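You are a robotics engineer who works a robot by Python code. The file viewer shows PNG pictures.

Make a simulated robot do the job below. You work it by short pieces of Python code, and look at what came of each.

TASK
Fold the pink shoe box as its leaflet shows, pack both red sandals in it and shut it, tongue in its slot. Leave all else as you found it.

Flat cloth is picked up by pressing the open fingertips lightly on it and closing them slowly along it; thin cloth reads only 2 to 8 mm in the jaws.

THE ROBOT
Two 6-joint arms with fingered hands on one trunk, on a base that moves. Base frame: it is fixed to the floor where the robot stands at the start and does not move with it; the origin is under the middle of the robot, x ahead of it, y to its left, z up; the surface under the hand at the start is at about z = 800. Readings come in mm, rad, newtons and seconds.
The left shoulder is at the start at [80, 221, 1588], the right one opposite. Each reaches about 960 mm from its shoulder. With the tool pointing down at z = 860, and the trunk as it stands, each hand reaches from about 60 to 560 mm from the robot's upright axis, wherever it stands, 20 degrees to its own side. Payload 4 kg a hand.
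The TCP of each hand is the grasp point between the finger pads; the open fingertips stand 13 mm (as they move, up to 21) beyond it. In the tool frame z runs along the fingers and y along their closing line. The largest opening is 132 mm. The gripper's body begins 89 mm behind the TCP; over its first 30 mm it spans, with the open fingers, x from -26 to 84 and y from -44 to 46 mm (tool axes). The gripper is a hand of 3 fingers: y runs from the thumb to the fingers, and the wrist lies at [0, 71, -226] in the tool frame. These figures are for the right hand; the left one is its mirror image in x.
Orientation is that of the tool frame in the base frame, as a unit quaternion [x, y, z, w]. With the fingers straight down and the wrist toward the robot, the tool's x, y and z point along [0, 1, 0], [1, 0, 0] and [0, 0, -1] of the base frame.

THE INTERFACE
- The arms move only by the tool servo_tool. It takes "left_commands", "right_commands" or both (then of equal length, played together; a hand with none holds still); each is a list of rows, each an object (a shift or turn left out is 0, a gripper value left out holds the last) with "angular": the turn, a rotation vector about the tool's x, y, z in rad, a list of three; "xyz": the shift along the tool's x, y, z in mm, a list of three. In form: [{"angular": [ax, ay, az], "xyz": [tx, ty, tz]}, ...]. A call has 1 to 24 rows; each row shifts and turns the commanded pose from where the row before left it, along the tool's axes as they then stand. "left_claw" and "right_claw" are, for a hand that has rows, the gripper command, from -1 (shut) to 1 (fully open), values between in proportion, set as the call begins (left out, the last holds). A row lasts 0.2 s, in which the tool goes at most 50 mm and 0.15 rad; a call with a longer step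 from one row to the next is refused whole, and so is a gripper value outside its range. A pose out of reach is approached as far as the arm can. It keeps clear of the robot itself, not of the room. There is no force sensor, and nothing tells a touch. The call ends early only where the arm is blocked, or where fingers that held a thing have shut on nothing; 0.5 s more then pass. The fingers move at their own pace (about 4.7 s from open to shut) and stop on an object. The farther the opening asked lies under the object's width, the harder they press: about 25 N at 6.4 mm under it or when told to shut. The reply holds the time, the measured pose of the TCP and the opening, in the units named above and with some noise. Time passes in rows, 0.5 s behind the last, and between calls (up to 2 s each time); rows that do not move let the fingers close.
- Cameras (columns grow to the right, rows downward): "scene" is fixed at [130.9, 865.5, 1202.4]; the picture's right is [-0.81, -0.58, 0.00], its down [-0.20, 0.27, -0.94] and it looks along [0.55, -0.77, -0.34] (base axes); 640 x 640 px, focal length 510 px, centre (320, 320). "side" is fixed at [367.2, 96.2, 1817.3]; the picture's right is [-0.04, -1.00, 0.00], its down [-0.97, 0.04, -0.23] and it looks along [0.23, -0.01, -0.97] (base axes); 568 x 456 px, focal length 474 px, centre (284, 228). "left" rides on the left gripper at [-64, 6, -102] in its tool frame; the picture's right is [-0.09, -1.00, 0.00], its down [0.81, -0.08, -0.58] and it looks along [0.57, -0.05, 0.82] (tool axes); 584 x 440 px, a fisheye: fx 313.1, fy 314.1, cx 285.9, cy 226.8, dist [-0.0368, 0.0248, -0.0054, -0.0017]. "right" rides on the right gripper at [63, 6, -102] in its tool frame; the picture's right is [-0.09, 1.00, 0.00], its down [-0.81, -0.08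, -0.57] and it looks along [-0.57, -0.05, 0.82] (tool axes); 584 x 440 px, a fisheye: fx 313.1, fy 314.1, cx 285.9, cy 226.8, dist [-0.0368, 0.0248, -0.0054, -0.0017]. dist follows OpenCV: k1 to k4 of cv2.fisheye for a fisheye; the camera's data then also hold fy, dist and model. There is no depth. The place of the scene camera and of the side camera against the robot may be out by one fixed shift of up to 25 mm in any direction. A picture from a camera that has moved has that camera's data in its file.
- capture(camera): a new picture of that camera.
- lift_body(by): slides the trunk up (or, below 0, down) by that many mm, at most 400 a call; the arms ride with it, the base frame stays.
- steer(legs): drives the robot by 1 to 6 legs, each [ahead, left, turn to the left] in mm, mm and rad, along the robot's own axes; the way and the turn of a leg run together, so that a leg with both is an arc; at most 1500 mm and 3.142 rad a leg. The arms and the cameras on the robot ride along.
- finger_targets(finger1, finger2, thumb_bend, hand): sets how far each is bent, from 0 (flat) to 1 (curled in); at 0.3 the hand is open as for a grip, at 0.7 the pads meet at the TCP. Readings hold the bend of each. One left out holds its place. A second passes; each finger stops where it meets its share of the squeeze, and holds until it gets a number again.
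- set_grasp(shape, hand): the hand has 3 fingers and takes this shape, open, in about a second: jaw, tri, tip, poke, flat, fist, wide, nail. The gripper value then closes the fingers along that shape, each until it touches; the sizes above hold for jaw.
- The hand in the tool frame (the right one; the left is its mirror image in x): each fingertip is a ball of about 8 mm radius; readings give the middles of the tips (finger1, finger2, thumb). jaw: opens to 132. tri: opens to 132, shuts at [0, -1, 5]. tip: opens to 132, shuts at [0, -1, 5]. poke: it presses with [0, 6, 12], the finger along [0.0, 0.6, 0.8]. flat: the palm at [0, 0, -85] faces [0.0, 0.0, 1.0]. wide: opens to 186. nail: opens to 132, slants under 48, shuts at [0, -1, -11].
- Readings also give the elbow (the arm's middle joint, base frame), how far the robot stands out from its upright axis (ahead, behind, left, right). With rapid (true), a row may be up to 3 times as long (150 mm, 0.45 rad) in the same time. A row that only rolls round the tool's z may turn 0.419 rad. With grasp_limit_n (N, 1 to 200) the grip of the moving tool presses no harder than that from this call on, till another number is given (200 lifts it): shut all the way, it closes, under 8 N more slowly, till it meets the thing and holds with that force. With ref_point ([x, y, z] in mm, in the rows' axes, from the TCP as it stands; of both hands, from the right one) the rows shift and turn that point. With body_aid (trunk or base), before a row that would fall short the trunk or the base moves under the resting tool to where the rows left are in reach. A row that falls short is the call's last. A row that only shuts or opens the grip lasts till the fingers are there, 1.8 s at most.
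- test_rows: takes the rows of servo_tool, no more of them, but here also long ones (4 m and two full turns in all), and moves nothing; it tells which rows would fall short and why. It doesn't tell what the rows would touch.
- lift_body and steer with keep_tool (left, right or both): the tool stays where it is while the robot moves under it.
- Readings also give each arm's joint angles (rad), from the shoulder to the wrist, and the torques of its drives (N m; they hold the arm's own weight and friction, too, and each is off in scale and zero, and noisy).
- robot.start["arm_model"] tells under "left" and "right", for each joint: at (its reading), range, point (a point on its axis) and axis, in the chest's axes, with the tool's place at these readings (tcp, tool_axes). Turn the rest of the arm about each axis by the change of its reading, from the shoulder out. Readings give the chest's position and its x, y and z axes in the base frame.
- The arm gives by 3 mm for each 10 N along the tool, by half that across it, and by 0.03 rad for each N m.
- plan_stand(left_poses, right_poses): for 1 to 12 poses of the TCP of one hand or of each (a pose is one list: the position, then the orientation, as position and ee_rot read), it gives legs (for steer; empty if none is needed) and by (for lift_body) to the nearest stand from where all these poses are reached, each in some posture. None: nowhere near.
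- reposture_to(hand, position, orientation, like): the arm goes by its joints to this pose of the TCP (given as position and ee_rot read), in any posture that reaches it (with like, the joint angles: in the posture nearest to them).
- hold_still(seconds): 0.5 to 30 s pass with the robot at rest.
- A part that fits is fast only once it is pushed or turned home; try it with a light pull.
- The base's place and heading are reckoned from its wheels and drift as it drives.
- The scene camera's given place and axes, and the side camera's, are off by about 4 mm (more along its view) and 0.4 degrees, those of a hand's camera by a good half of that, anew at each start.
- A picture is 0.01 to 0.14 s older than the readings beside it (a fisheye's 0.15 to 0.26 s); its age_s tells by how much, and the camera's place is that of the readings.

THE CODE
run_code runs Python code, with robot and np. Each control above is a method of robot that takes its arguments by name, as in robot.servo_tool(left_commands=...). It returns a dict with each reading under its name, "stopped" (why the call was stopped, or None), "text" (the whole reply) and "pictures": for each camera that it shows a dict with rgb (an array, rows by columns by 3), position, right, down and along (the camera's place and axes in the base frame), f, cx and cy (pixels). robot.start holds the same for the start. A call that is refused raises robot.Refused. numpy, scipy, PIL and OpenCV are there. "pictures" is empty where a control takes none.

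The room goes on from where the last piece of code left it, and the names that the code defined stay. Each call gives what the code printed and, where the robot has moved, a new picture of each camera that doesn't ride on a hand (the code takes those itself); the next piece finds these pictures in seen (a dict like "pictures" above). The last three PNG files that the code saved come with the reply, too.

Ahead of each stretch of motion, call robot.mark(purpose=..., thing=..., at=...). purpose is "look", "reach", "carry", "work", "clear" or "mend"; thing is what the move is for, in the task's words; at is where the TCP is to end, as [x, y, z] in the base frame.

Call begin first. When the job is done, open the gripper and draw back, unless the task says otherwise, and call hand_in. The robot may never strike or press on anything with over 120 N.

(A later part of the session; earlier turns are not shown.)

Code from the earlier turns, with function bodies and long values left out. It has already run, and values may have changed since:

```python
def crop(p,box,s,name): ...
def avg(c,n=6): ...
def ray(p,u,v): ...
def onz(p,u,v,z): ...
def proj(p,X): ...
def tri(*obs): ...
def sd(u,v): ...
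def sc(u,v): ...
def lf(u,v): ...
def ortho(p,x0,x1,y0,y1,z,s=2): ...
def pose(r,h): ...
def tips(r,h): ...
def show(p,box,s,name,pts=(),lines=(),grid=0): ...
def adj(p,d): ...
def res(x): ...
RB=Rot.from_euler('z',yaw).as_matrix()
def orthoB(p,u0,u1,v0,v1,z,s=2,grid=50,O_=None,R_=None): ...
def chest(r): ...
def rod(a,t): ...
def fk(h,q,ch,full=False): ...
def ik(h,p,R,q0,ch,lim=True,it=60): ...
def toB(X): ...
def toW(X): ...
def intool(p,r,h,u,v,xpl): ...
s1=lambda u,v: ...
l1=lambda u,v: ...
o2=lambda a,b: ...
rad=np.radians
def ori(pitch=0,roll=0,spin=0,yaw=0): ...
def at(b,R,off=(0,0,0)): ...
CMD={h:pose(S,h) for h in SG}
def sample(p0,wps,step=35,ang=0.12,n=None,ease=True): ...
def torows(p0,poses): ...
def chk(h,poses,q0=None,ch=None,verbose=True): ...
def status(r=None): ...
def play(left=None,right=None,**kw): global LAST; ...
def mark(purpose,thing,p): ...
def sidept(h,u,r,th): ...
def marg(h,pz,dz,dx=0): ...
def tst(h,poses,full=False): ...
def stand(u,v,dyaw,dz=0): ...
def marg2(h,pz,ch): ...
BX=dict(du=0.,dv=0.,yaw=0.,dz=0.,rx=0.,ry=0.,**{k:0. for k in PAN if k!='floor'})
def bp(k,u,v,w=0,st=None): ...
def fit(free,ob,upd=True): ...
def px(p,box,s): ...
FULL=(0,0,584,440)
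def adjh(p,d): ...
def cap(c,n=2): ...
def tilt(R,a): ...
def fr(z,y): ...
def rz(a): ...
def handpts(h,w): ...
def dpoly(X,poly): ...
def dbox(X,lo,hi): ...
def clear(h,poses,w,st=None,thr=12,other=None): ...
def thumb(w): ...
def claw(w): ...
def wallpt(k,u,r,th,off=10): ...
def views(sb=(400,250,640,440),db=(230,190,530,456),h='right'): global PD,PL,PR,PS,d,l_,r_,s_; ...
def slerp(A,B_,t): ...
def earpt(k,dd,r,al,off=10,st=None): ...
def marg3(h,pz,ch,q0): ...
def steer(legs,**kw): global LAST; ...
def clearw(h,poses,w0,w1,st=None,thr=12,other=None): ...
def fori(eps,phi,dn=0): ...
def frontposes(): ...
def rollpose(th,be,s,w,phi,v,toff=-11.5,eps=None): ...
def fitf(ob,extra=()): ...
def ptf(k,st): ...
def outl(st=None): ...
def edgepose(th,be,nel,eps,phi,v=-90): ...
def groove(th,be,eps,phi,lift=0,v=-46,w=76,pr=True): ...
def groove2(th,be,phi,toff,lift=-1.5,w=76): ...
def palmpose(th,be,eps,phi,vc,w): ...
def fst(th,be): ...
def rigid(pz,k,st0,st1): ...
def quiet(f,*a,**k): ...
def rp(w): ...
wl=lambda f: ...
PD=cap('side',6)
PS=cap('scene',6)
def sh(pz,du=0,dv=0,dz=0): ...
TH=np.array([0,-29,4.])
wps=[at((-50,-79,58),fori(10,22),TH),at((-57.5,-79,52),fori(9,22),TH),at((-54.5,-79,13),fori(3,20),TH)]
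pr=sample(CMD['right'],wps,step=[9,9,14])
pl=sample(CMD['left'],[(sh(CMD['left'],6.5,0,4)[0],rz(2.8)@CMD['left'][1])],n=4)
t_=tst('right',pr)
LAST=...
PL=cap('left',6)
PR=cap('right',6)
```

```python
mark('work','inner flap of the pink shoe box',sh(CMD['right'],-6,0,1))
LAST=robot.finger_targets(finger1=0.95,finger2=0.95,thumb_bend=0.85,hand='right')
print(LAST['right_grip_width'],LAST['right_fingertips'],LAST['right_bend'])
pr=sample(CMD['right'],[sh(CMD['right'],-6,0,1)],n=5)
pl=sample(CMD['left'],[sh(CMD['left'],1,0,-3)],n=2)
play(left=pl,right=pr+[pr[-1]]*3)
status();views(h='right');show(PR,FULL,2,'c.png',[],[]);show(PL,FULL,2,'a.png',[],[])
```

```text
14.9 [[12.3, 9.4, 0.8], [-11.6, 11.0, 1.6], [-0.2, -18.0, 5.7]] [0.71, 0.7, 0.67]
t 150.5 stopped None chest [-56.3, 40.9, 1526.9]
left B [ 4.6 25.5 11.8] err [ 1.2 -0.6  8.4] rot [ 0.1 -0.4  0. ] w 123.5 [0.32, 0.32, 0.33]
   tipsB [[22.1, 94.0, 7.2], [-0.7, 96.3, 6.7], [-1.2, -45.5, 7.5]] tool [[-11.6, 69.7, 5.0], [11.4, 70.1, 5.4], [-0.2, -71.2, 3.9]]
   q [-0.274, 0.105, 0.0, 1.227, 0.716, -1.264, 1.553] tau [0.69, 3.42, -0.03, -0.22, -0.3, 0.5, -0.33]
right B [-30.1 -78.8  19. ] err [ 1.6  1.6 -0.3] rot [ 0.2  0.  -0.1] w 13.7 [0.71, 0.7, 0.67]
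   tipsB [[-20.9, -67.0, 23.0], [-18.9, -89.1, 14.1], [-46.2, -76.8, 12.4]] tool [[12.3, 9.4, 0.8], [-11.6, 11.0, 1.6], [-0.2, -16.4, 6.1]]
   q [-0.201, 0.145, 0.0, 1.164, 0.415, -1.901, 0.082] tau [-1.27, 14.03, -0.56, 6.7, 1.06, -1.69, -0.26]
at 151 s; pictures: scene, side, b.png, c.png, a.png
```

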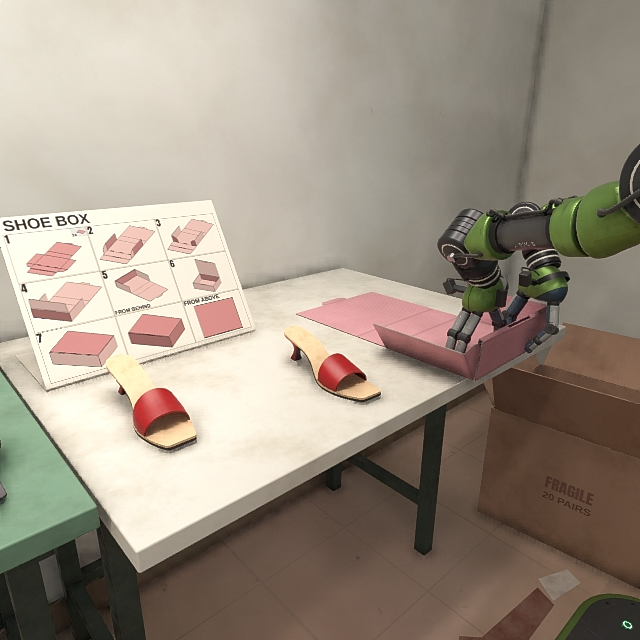

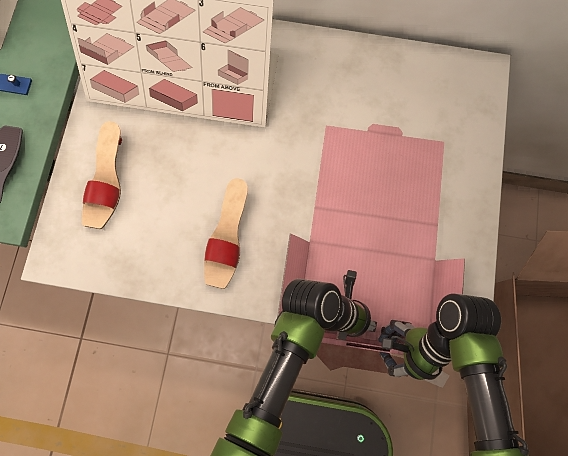

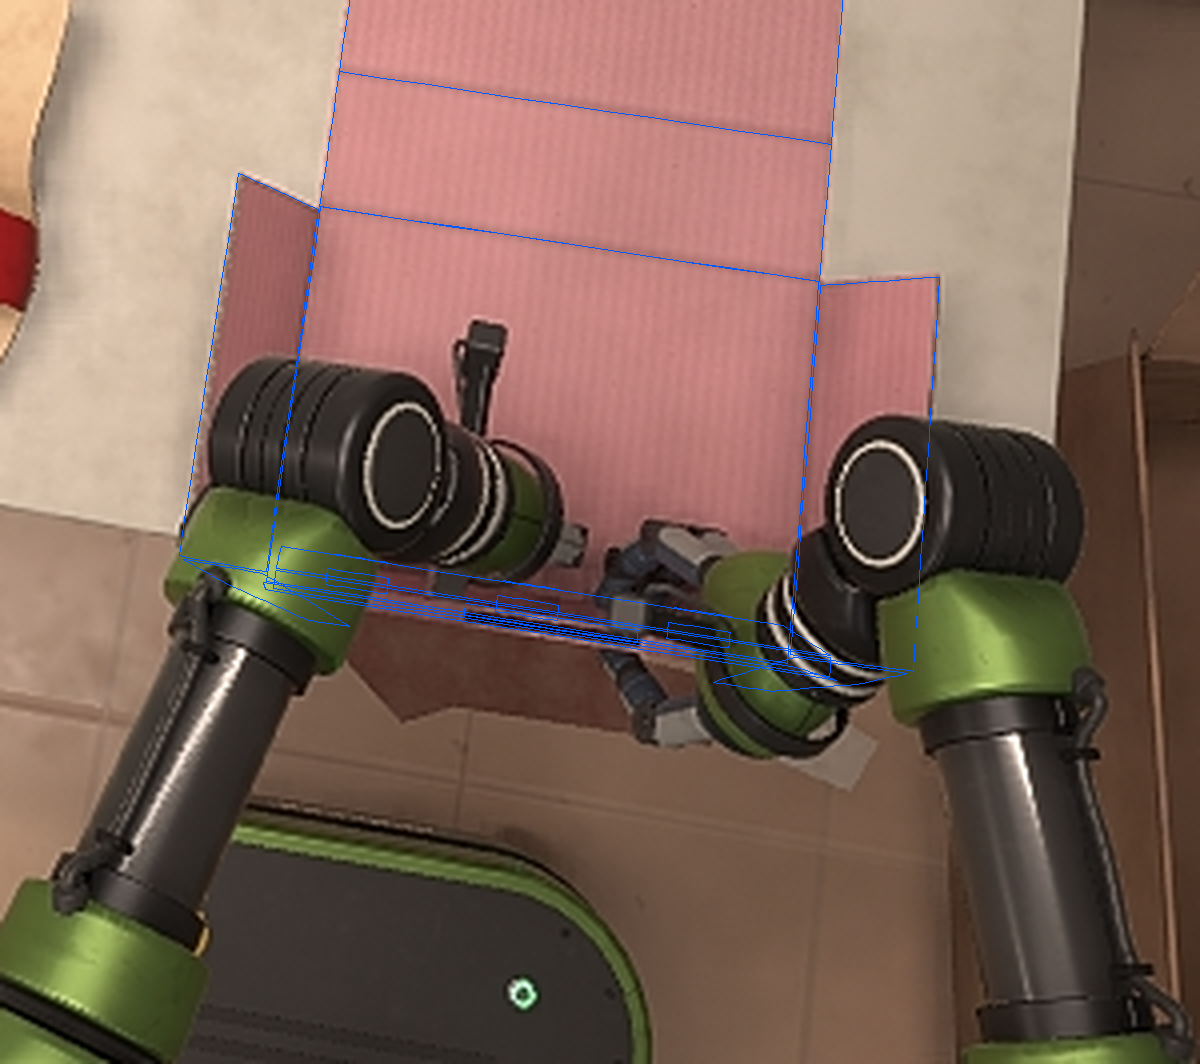

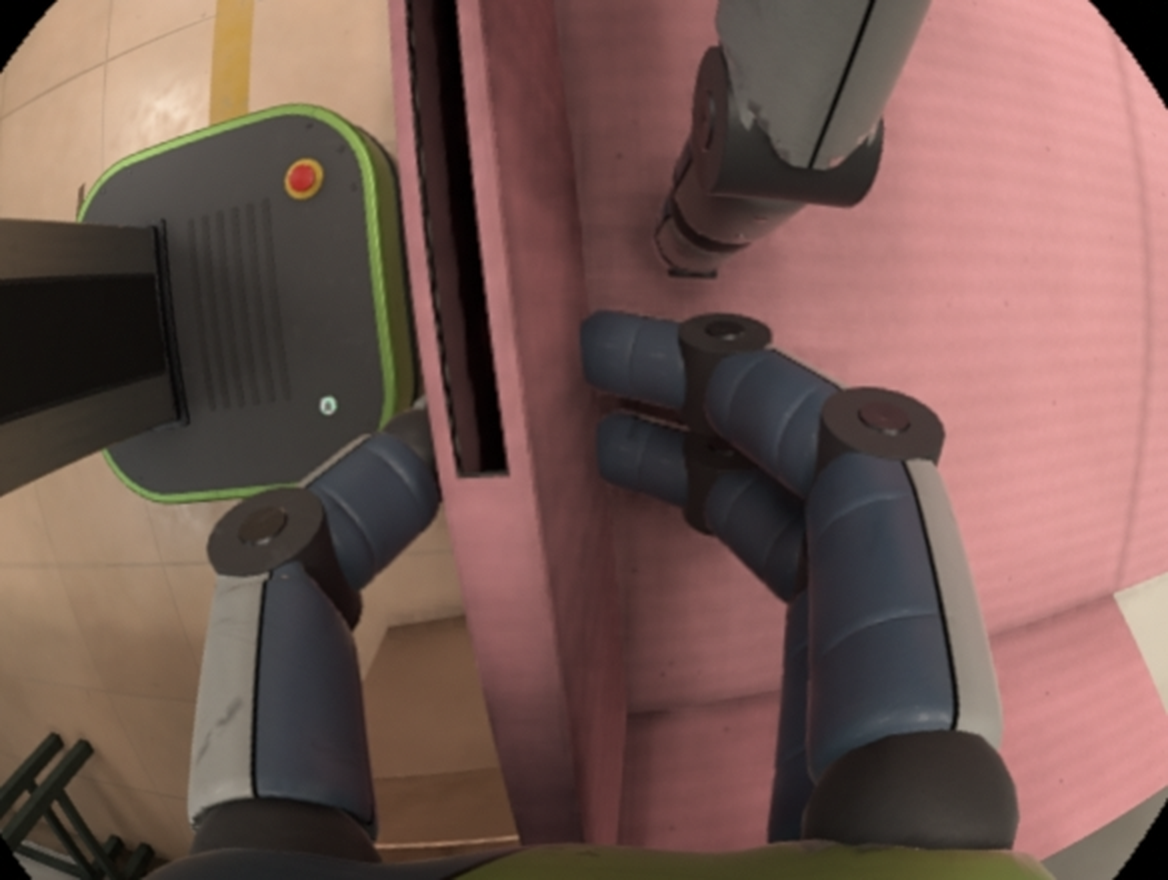

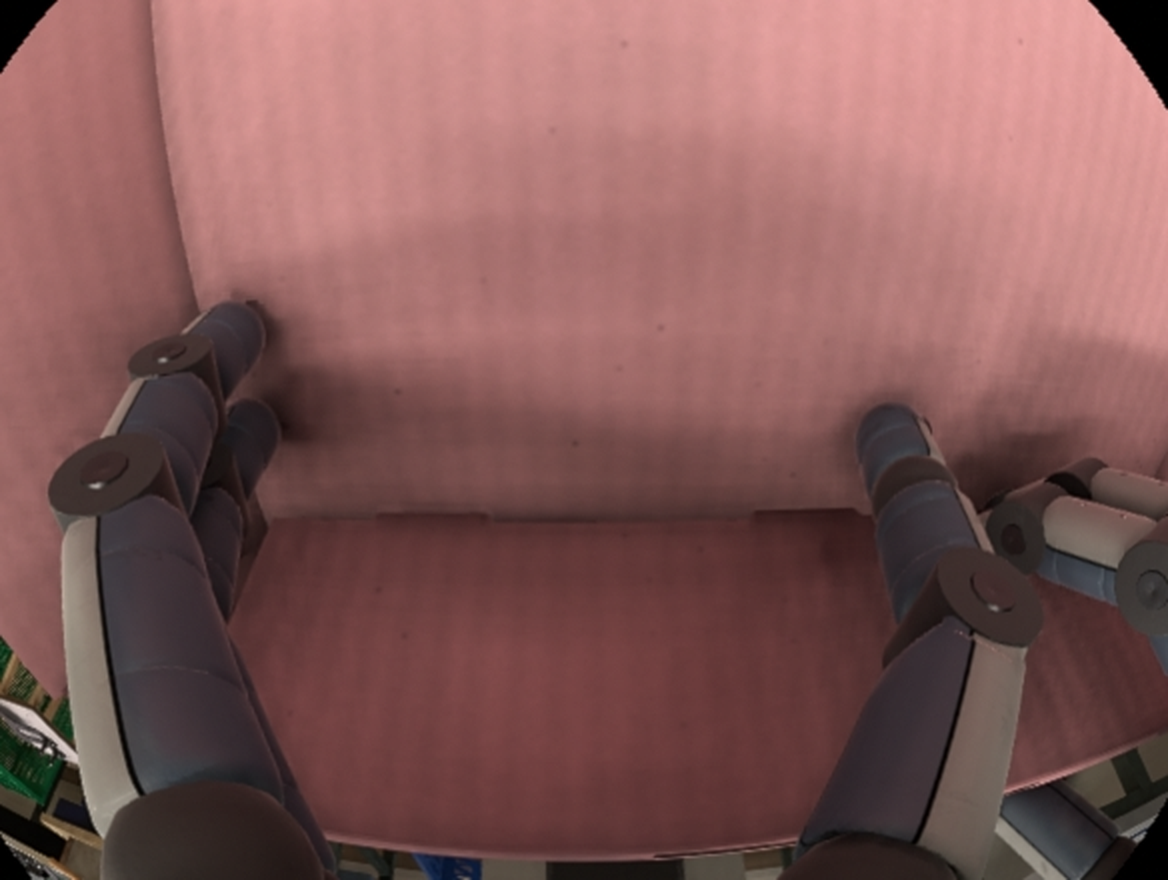

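```python
mark('work','inner flap of the pink shoe box',sh(CMD['right'],-6,0,0))
pr=sample(CMD['right'],[sh(CMD['right'],-6,0,0)],n=5)
pl=sample(CMD['left'],[sh(CMD['left'],1,0,-1.5)],n=2)
play(left=pl,right=pr+[pr[-1]]*2)
status();views(h='right');show(PR,FULL,2,'c.png',[],outl());show(PL,FULL,2,'a.png',[],outl());show(PL,FULL,2,'b.png',[],[])
```

```text
t 152.3 stopped None chest [-56.6, 40.6, 1526.9]
left B [ 5.2 24.5 12.1] err [ 0.7 -1.6 10.2] rot [ 0.3 -0.2 -0.3] w 124.2 [0.33, 0.32, 0.32]
   tipsB [[23.1, 92.9, 7.7], [0.2, 95.4, 7.3], [-1.1, -46.4, 7.6]] tool [[-11.6, 69.7, 5.0], [11.4, 70.1, 5.4], [-0.2, -71.2, 3.9]]
   q [-0.276, 0.108, 0.0, 1.223, 0.714, -1.271, 1.55] tau [1.85, 5.29, -0.4, -0.66, -1.11, 1.53, -0.48]
right B [-34.3 -79.   18.5] err [ 3.5  1.4 -0.8] rot [ 0.3 -0.2 -0.1] w 12.6 [0.7, 0.7, 0.68]
   tipsB [[-24.4, -67.9, 22.4], [-23.0, -89.3, 13.6], [-48.9, -77.4, 12.2]] tool [[11.6, 10.1, 0.7], [-11.6, 11.0, 1.6], [-0.4, -14.9, 5.7]]
   q [-0.204, 0.129, 0.0, 1.183, 0.417, -1.899, 0.087] tau [-1.72, 10.96, -0.46, 5.91, 1.35, -2.87, -0.26]
at 152 s; pictures: scene, side, c.png, a.png, b.png
```

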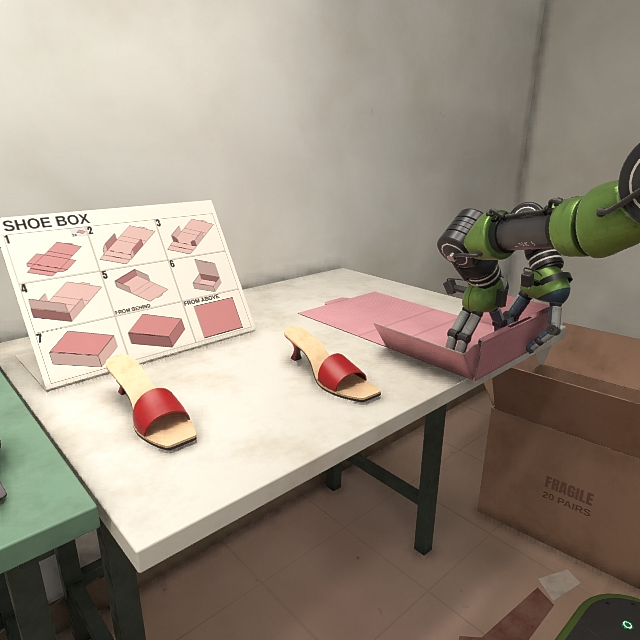

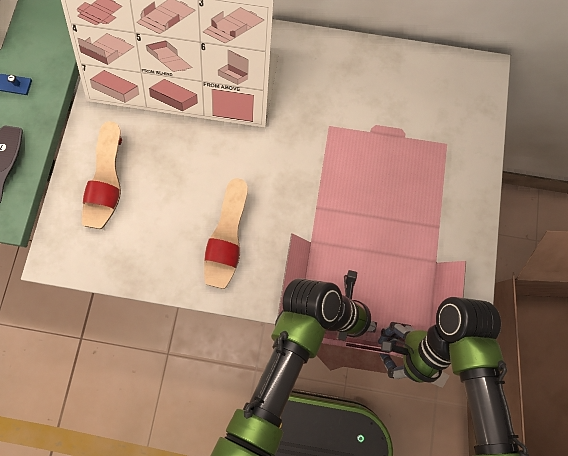

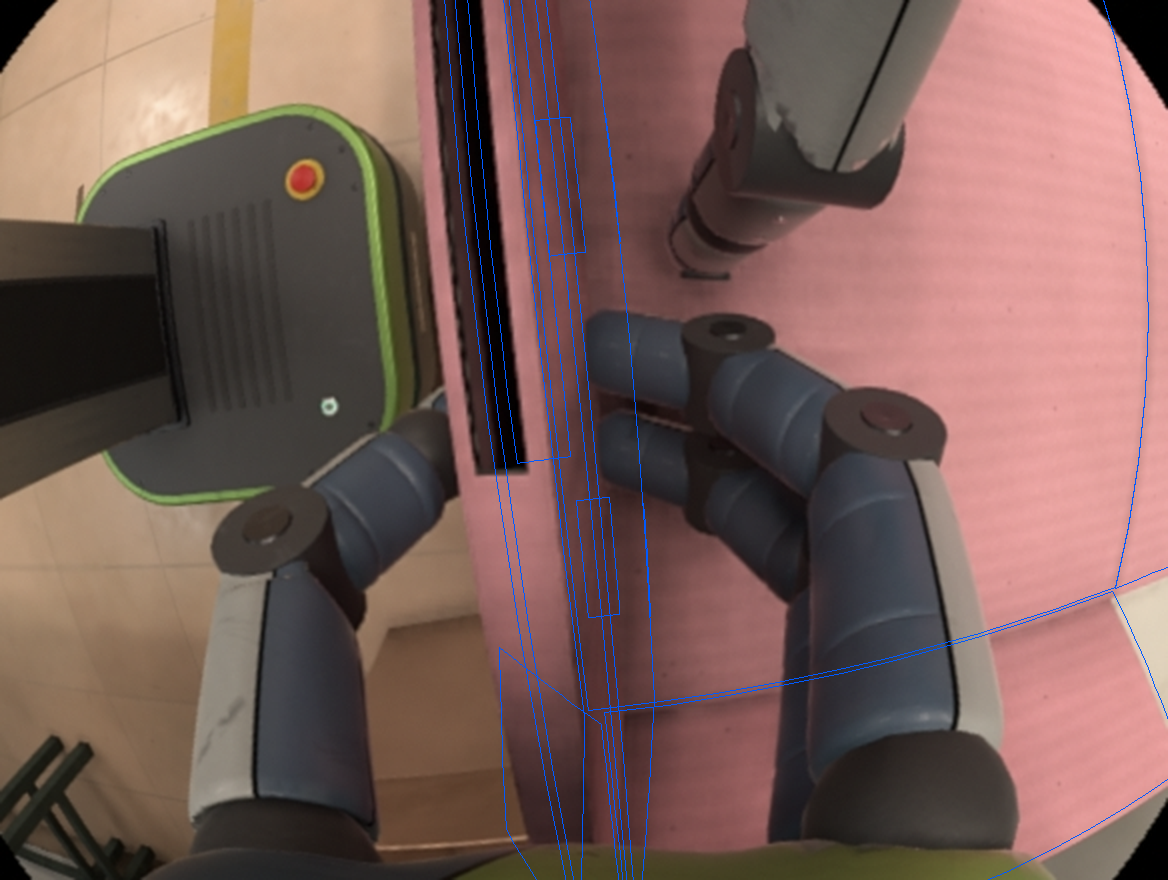

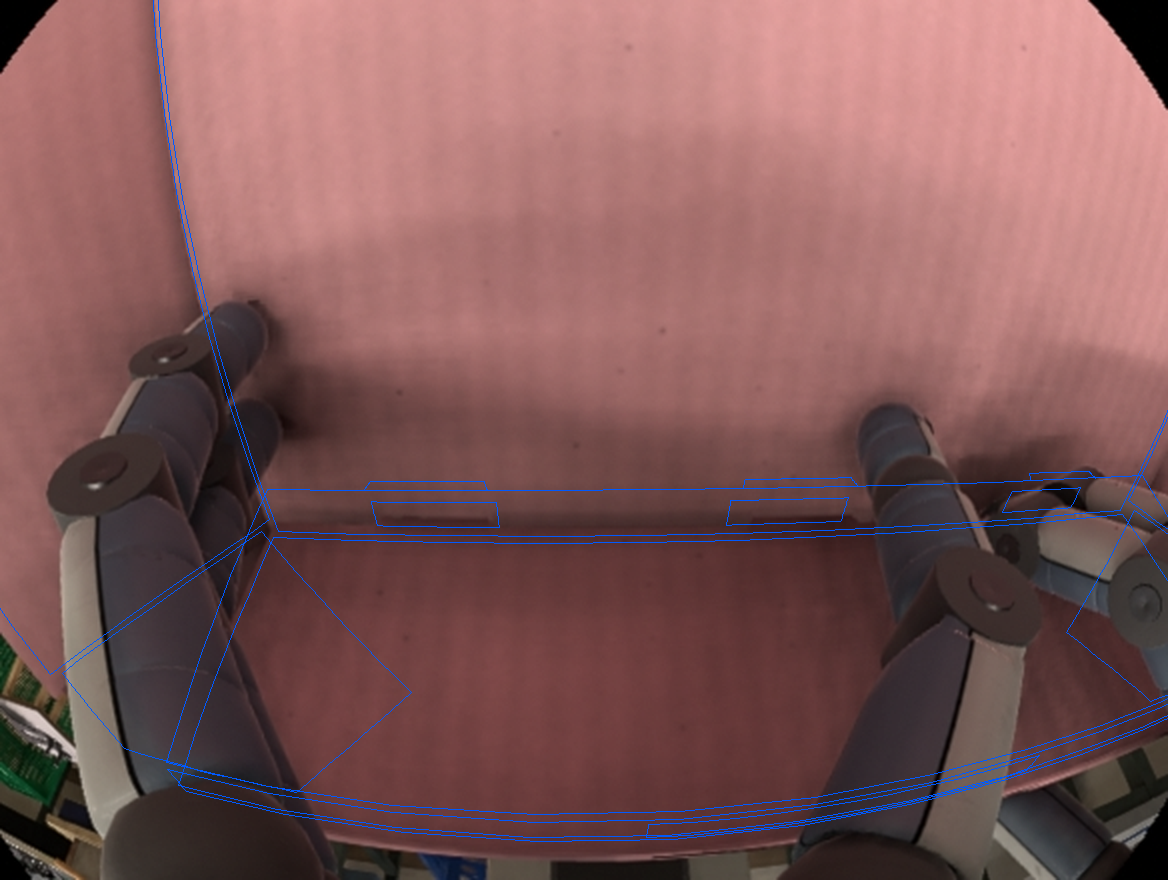

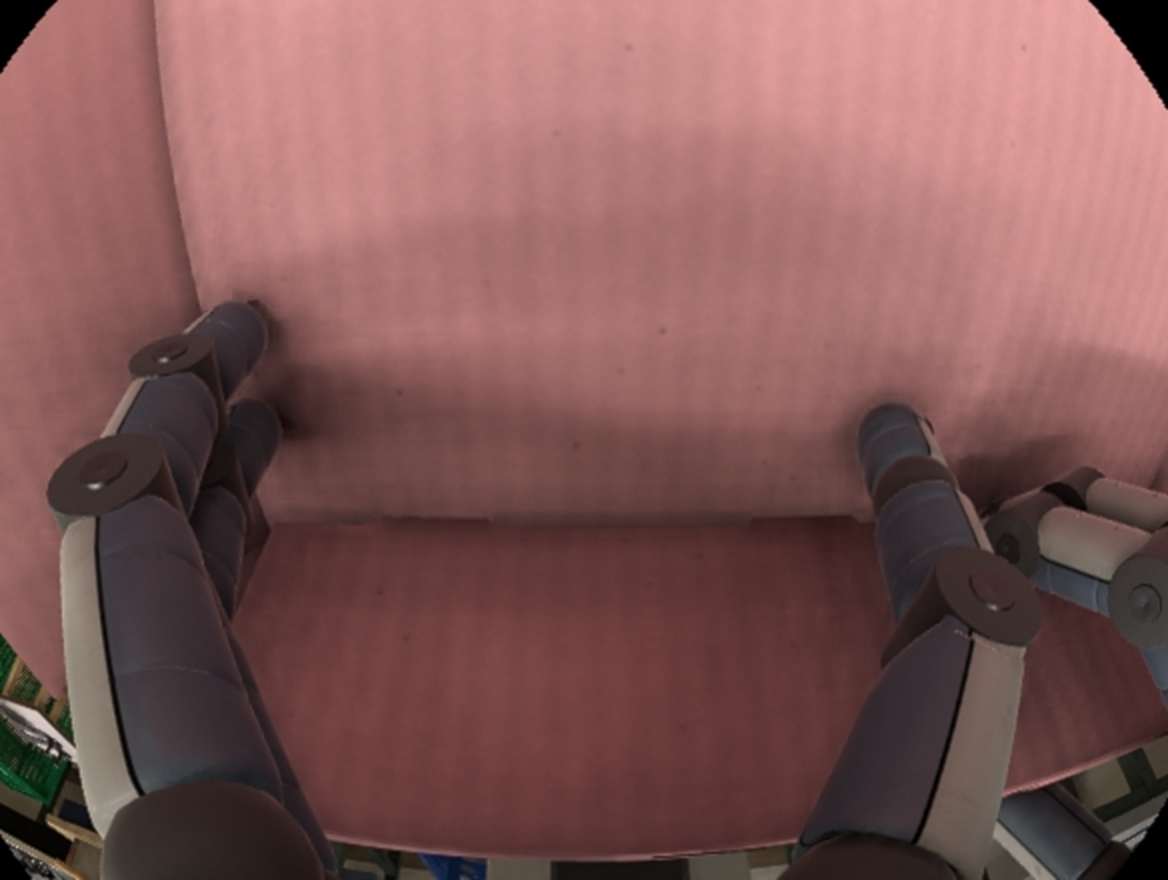

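```python
PC=np.array([0,-2,3.]);pc=toB(CMD['right'][0]+CMD['right'][1]@PC)
Rn=rod(RB[:,1],-rad(9))@CMD['right'][1];print(Rn[:,1]@RB)
pz=at(pc+[-2.5,0,4.5],Rn,PC)
pr=sample(CMD['right'],[pz],n=6)
pl=sample(CMD['left'],[(sh(CMD['left'],1,0,-2.5)[0],rod(RB[:,0],rad(0.8))@CMD['left'][1])],n=2)
mark('work','inner flap of the pink shoe box',pz)
play(left=pl,right=pr+[pr[-1]]*2)
status();views(h='right');show(PR,FULL,2,'c.png',[],[]);show(PL,FULL,2,'b.png',[],[])
```

```text
[1.  0.  0.2]
t 154.0 stopped None chest [-56.7, 40.9, 1526.1]
left B [ 5.5 24.3 11.9] err [ 0.  -1.7 12.5] rot [-0.5 -0.2 -0.6] w 122.5 [0.32, 0.33, 0.33]
   tipsB [[23.7, 92.7, 7.5], [0.8, 95.3, 7.1], [-1.4, -47.4, 7.4]] tool [[-11.6, 69.7, 5.0], [11.4, 70.1, 5.4], [0.1, -72.1, 3.9]]
   q [-0.274, 0.112, 0.0, 1.218, 0.714, -1.271, 1.546] tau [1.68, 4.3, -0.25, -2.13, -1.39, 2.35, -0.82]
right B [-39.8 -78.5  18.4] err [ 0.9  1.8 -5.6] rot [-0.1 -0.1 -0.3] w 9.9 [0.7, 0.7, 0.69]
   tipsB [[-30.1, -66.1, 23.0], [-28.9, -89.2, 14.7], [-49.8, -77.1, 12.1]] tool [[12.6, 10.4, 1.9], [-12.0, 9.9, 2.0], [-0.1, -11.1, 4.3]]
   q [-0.227, 0.014, 0.0, 1.346, 0.384, -1.791, 0.08] tau [-1.85, 11.41, -0.44, 9.3, 2.48, -2.72, -0.62]
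at 154 s; pictures: scene, side, a.png, c.png, b.png
```

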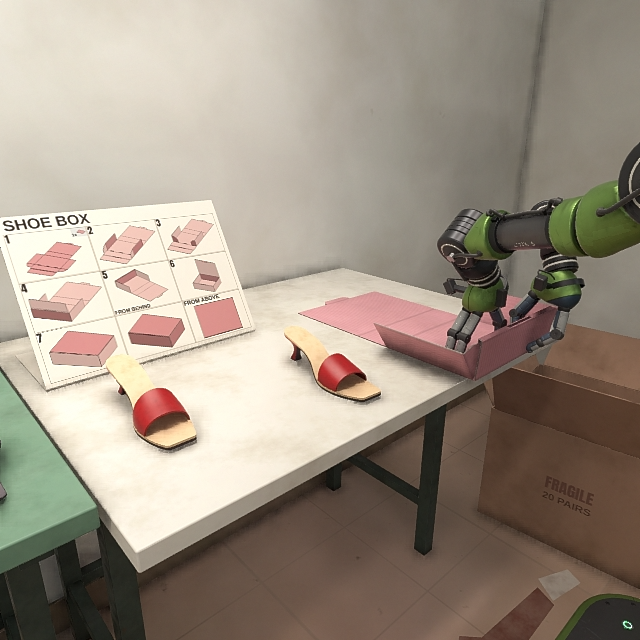

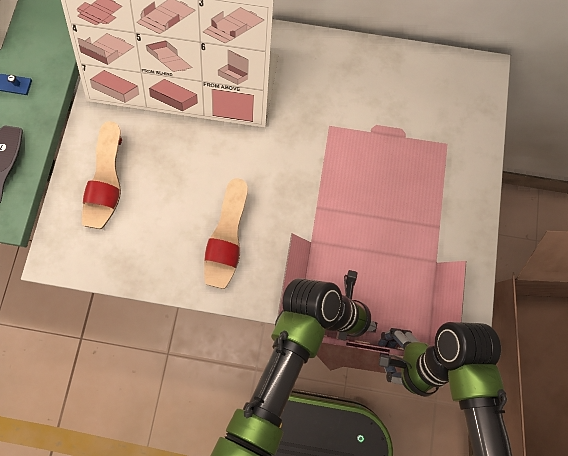

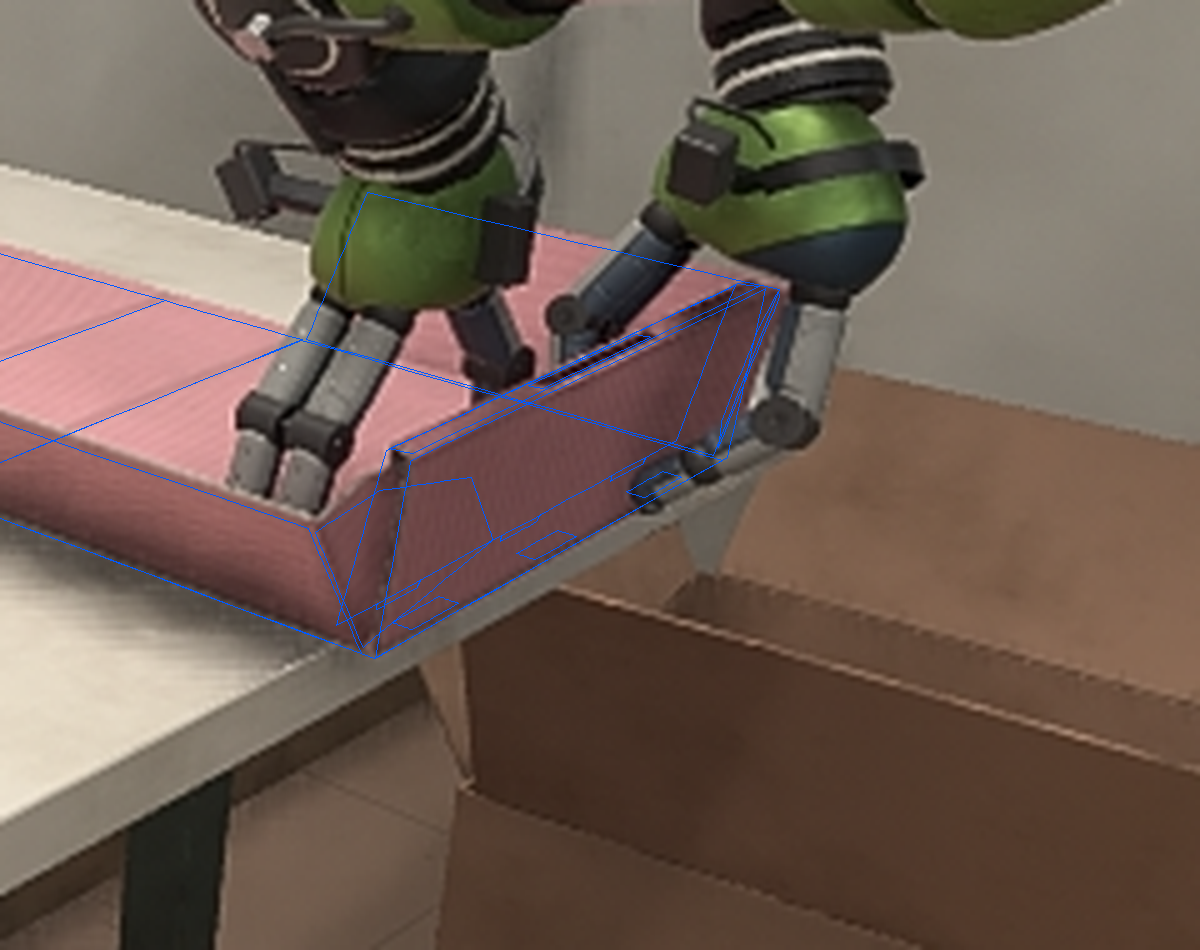

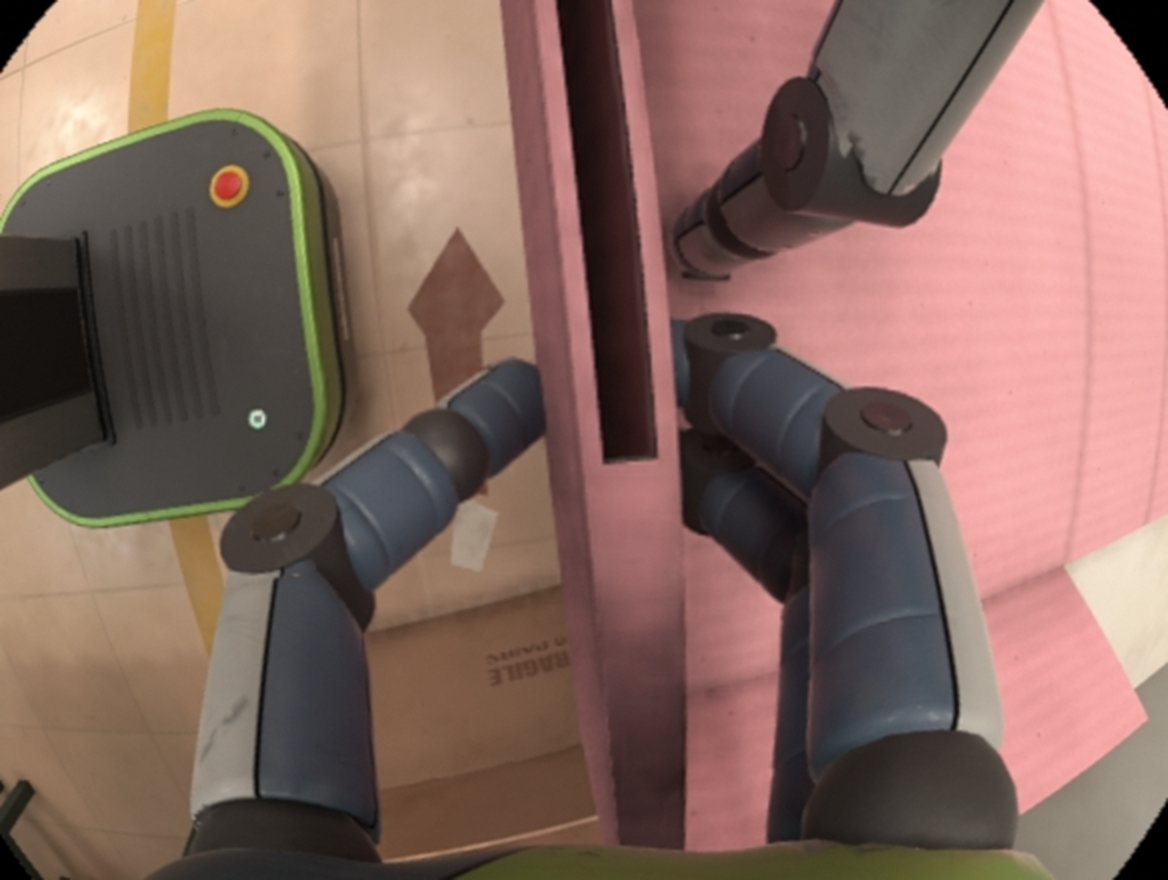

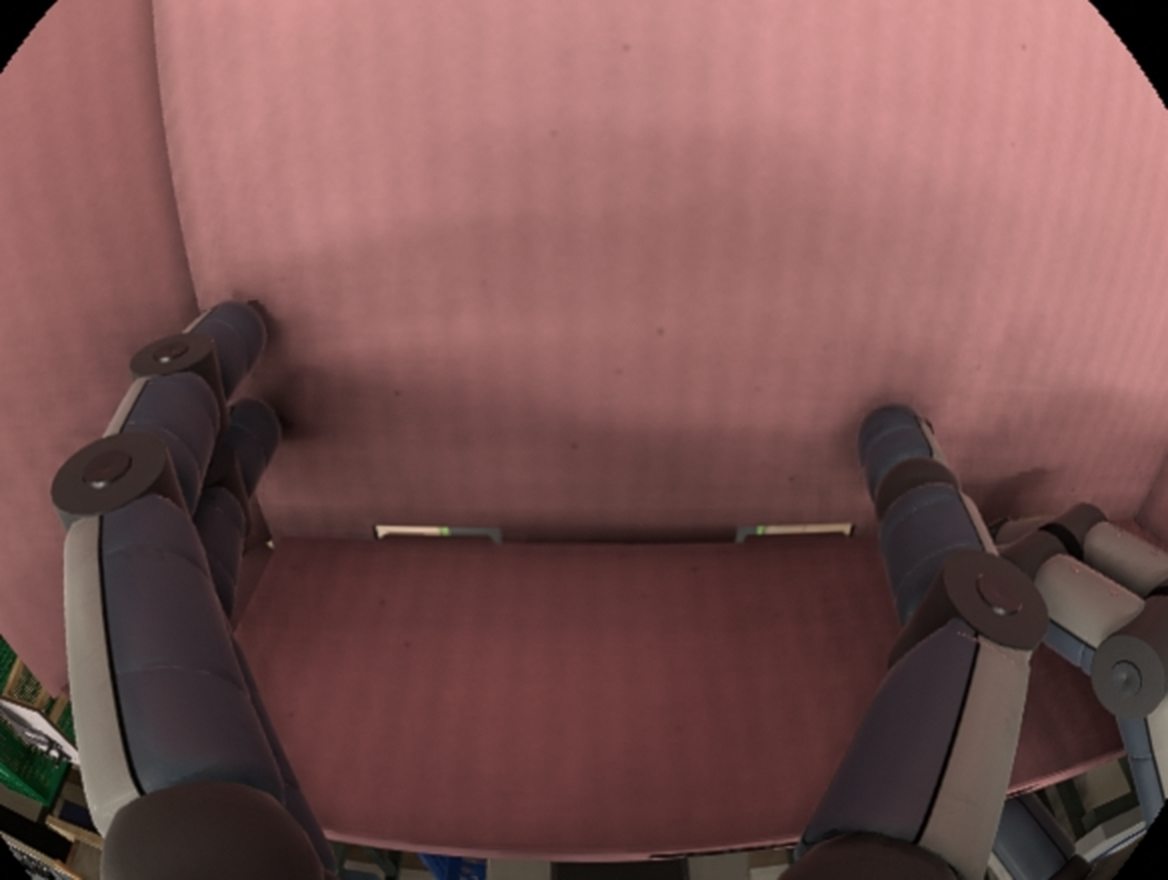

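```python
pm=toB(pose(LAST,'right')[0]+pose(LAST,'right')[1]@PC);print(pm)
Rn=rod(RB[:,1],rad(3))@CMD['right'][1]
r0=at(pm+[0.5,-1,-0.8],Rn,PC)
RLf=tilt(ori(0,0,85),-0.2);l0=at((4,25,12),RLf)
pr=sample(CMD['right'],[r0],n=3)+sample(r0,[sh(r0,3,0,3),sh(r0,27,0,3),sh(r0,30,0,0)],n=7)
pl=sample(CMD['left'],[sh(l0,0,0,5)],n=3)+sample(sh(l0,0,0,5),[sh(l0,8,0,10),sh(l0,80,0,10),sh(l0,88,0,-6)],n=7)
for h,ps in(('left',pl),('right',pr)):
    t_=tst(h,ps);print(t_);assert 'every row' in t_
mark('carry','pink shoe box',pr[-1])
play(left=pl,right=pr)
BX.update(du=-7,dv=-32.3,yaw=0,f=87,t=100,i=82)
status();views(h='left');show(PL,FULL,2,'c.png',[],[])
```

```text
[-41.2 -77.5  15.2]
every row is in reach
every row is in reach
t 156.5 stopped None chest [-56.3, 40.0, 1526.7]
left B [92.6 23.8 11.8] err [ 0.6 -1.2  5.8] rot [ 0.1 -0.4  0. ] w 125.0 [0.32, 0.32, 0.32]
   tipsB [[110.3, 92.3, 7.2], [87.5, 95.3, 6.7], [86.3, -48.0, 7.5]] tool [[-11.6, 69.7, 5.0], [11.4, 70.7, 5.4], [0.1, -72.1, 3.9]]
   q [-0.227, 0.391, 0.0, 0.826, 0.744, -1.21, 1.433] tau [1.59, 10.29, 0.08, 1.93, -0.36, 0.75, -0.43]
right B [ -8.5 -79.2  18.7] err [0.6 0.4 1.2] rot [ 0.2 -0.2 -0.2] w 9.4 [0.7, 0.7, 0.69]
   tipsB [[0.9, -67.5, 23.0], [1.7, -88.2, 13.8], [-18.8, -77.7, 12.9]] tool [[11.9, 10.0, 1.5], [-10.7, 9.4, 3.0], [-0.1, -11.1, 4.3]]
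   q [-0.202, 0.134, 0.0, 1.194, 0.387, -1.815, 0.056] tau [-1.4, 14.6, -0.48, 6.29, 0.98, -1.09, -0.26]
at 156 s; pictures: scene, side, a.png, b.png, c.png
```

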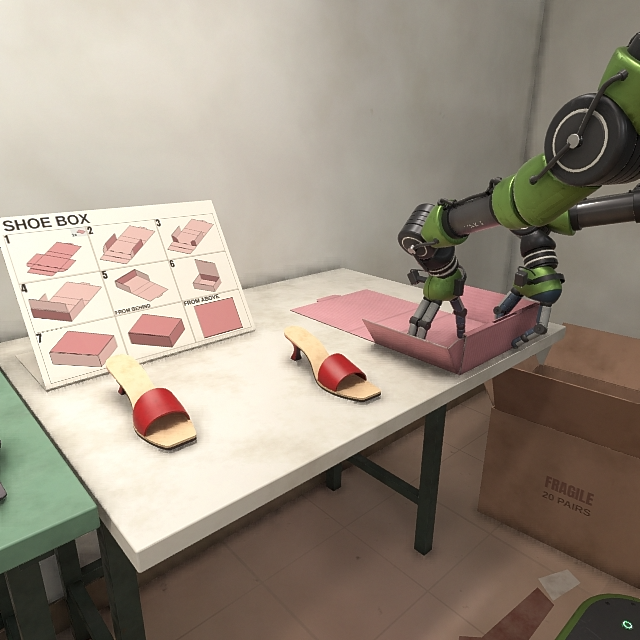

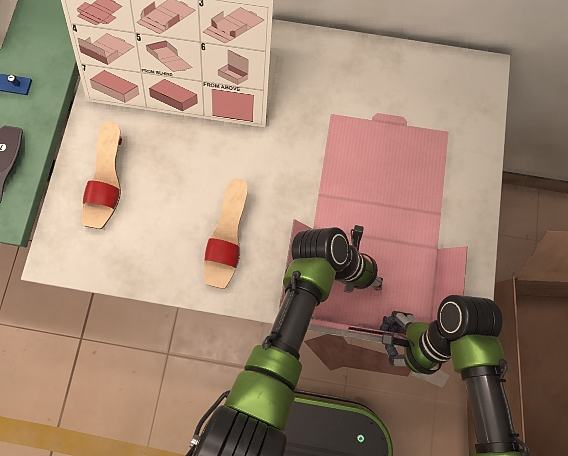

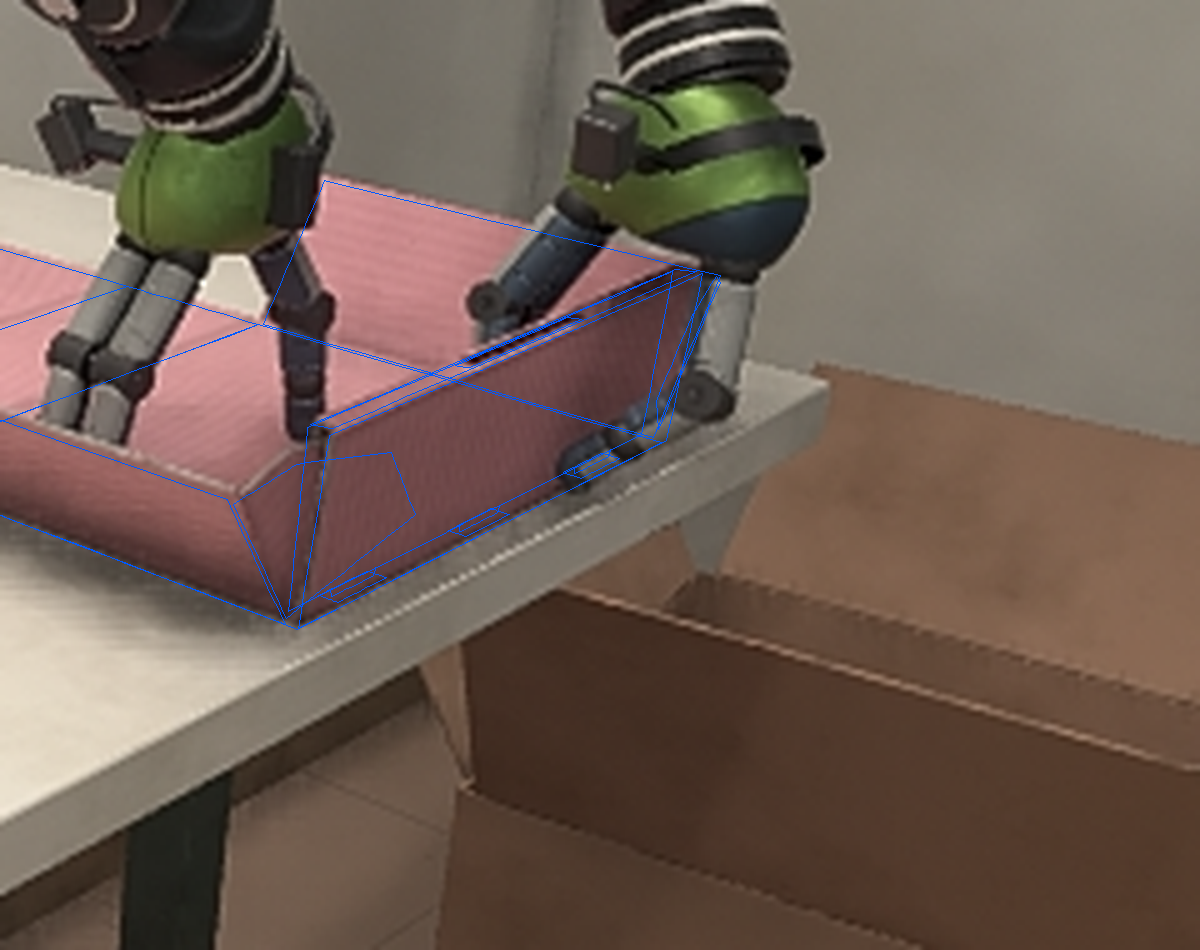

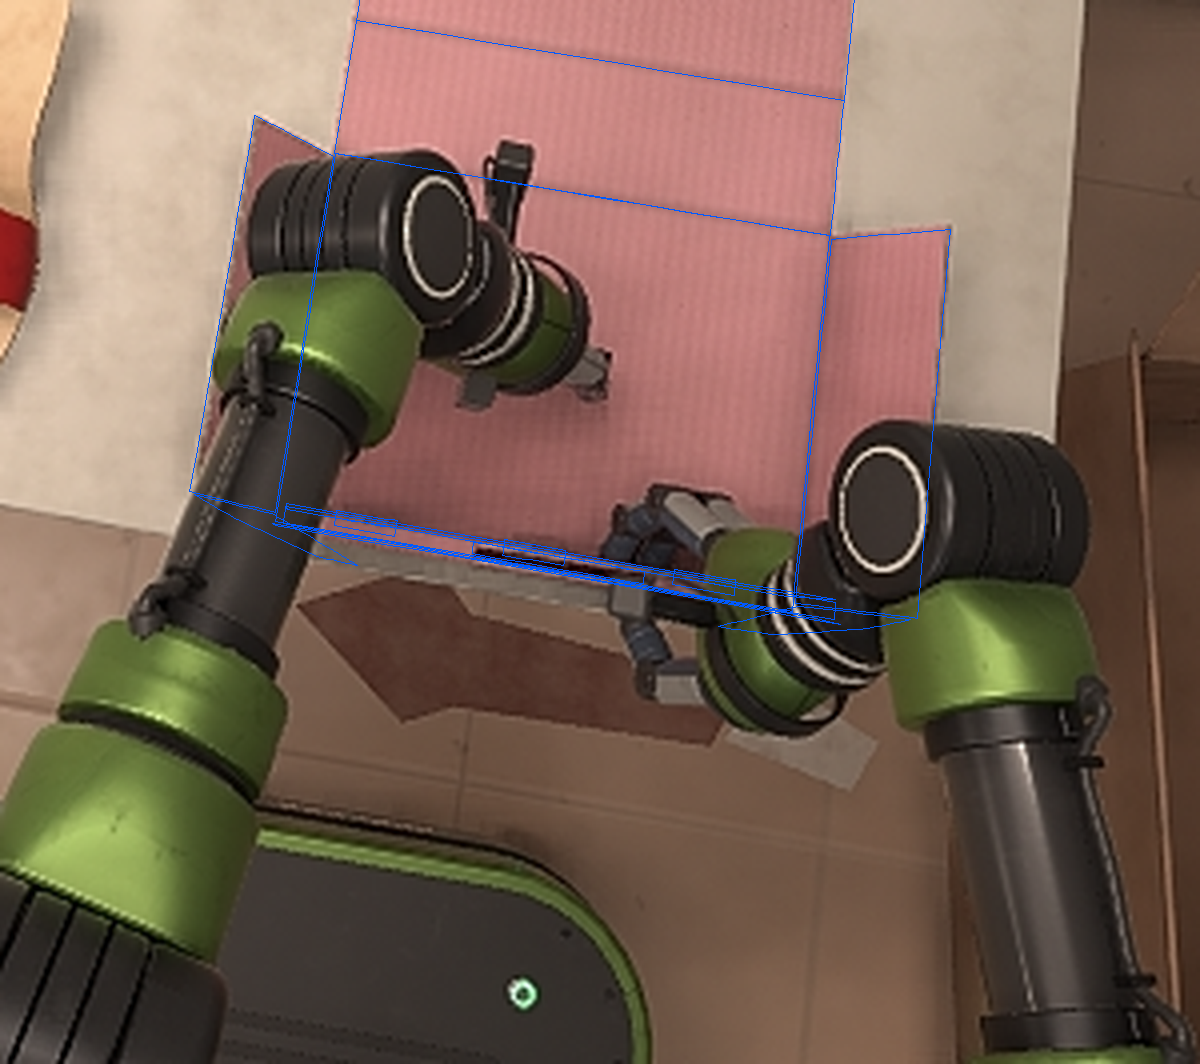

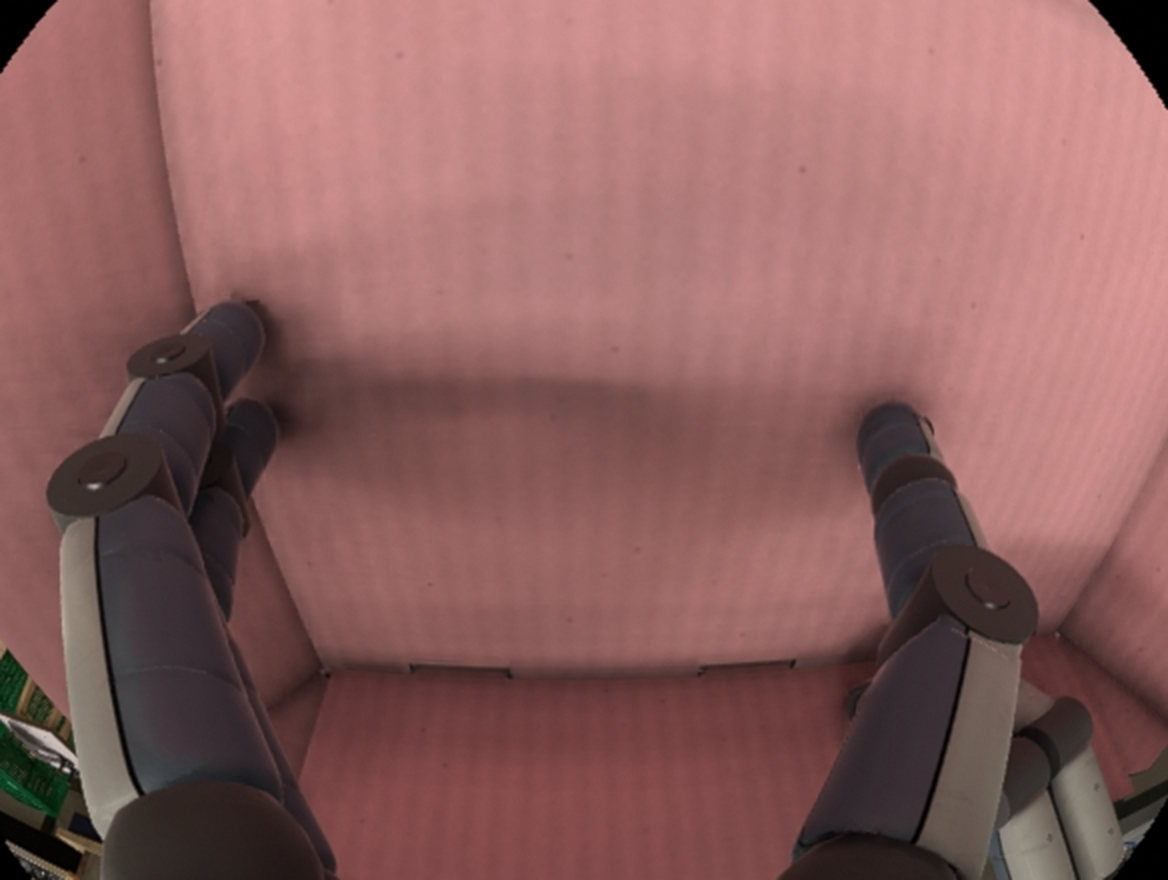

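```python
pz=sh(CMD['right'],0,0,12)
pr=[CMD['right']]*2+sample(CMD['right'],[pz],n=3)
mark('clear','front wall of the pink shoe box',pz)
play(right=pr,right_claw=claw(40))
status();views(h='left');show(PL,FULL,2,'c.png',[],[]);show(PR,FULL,2,'b.png',[],[])
```

```text
t 157.9 stopped None chest [-55.9, 39.9, 1526.9]
left B [92.8 23.9 11.8] err [ 0.8 -1.1  5.8] rot [ 0.2 -0.4  0.1] w 125.0 [0.32, 0.32, 0.32]
   tipsB [[110.3, 92.3, 7.4], [87.5, 95.3, 6.8], [86.6, -48.0, 7.4]] tool [[-11.6, 69.7, 5.0], [11.4, 70.7, 5.4], [0.1, -72.1, 3.9]]
   q [-0.227, 0.393, 0.0, 0.822, 0.742, -1.206, 1.433] tau [1.59, 9.45, -0.41, 2.26, -0.48, 0.81, -0.55]
right B [ -8.  -80.   29.3] err [ 1.2 -0.4 -0.2] rot [ 0.1 -0.2 -0.2] w 40.9 [0.58, 0.58, 0.58]
   tipsB [[20.1, -66.9, 33.5], [21.4, -90.1, 25.1], [-35.3, -78.8, 21.0]] tool [[12.2, 28.3, 4.8], [-12.5, 28.3, 4.9], [-0.3, -28.3, 4.0]]
   q [-0.202, 0.12, 0.0, 1.248, 0.391, -1.854, 0.072] tau [-1.3, 14.87, -0.4, 6.27, 0.64, -0.48, -0.16]
at 158 s; pictures: scene, side, a.png, c.png, b.png
```

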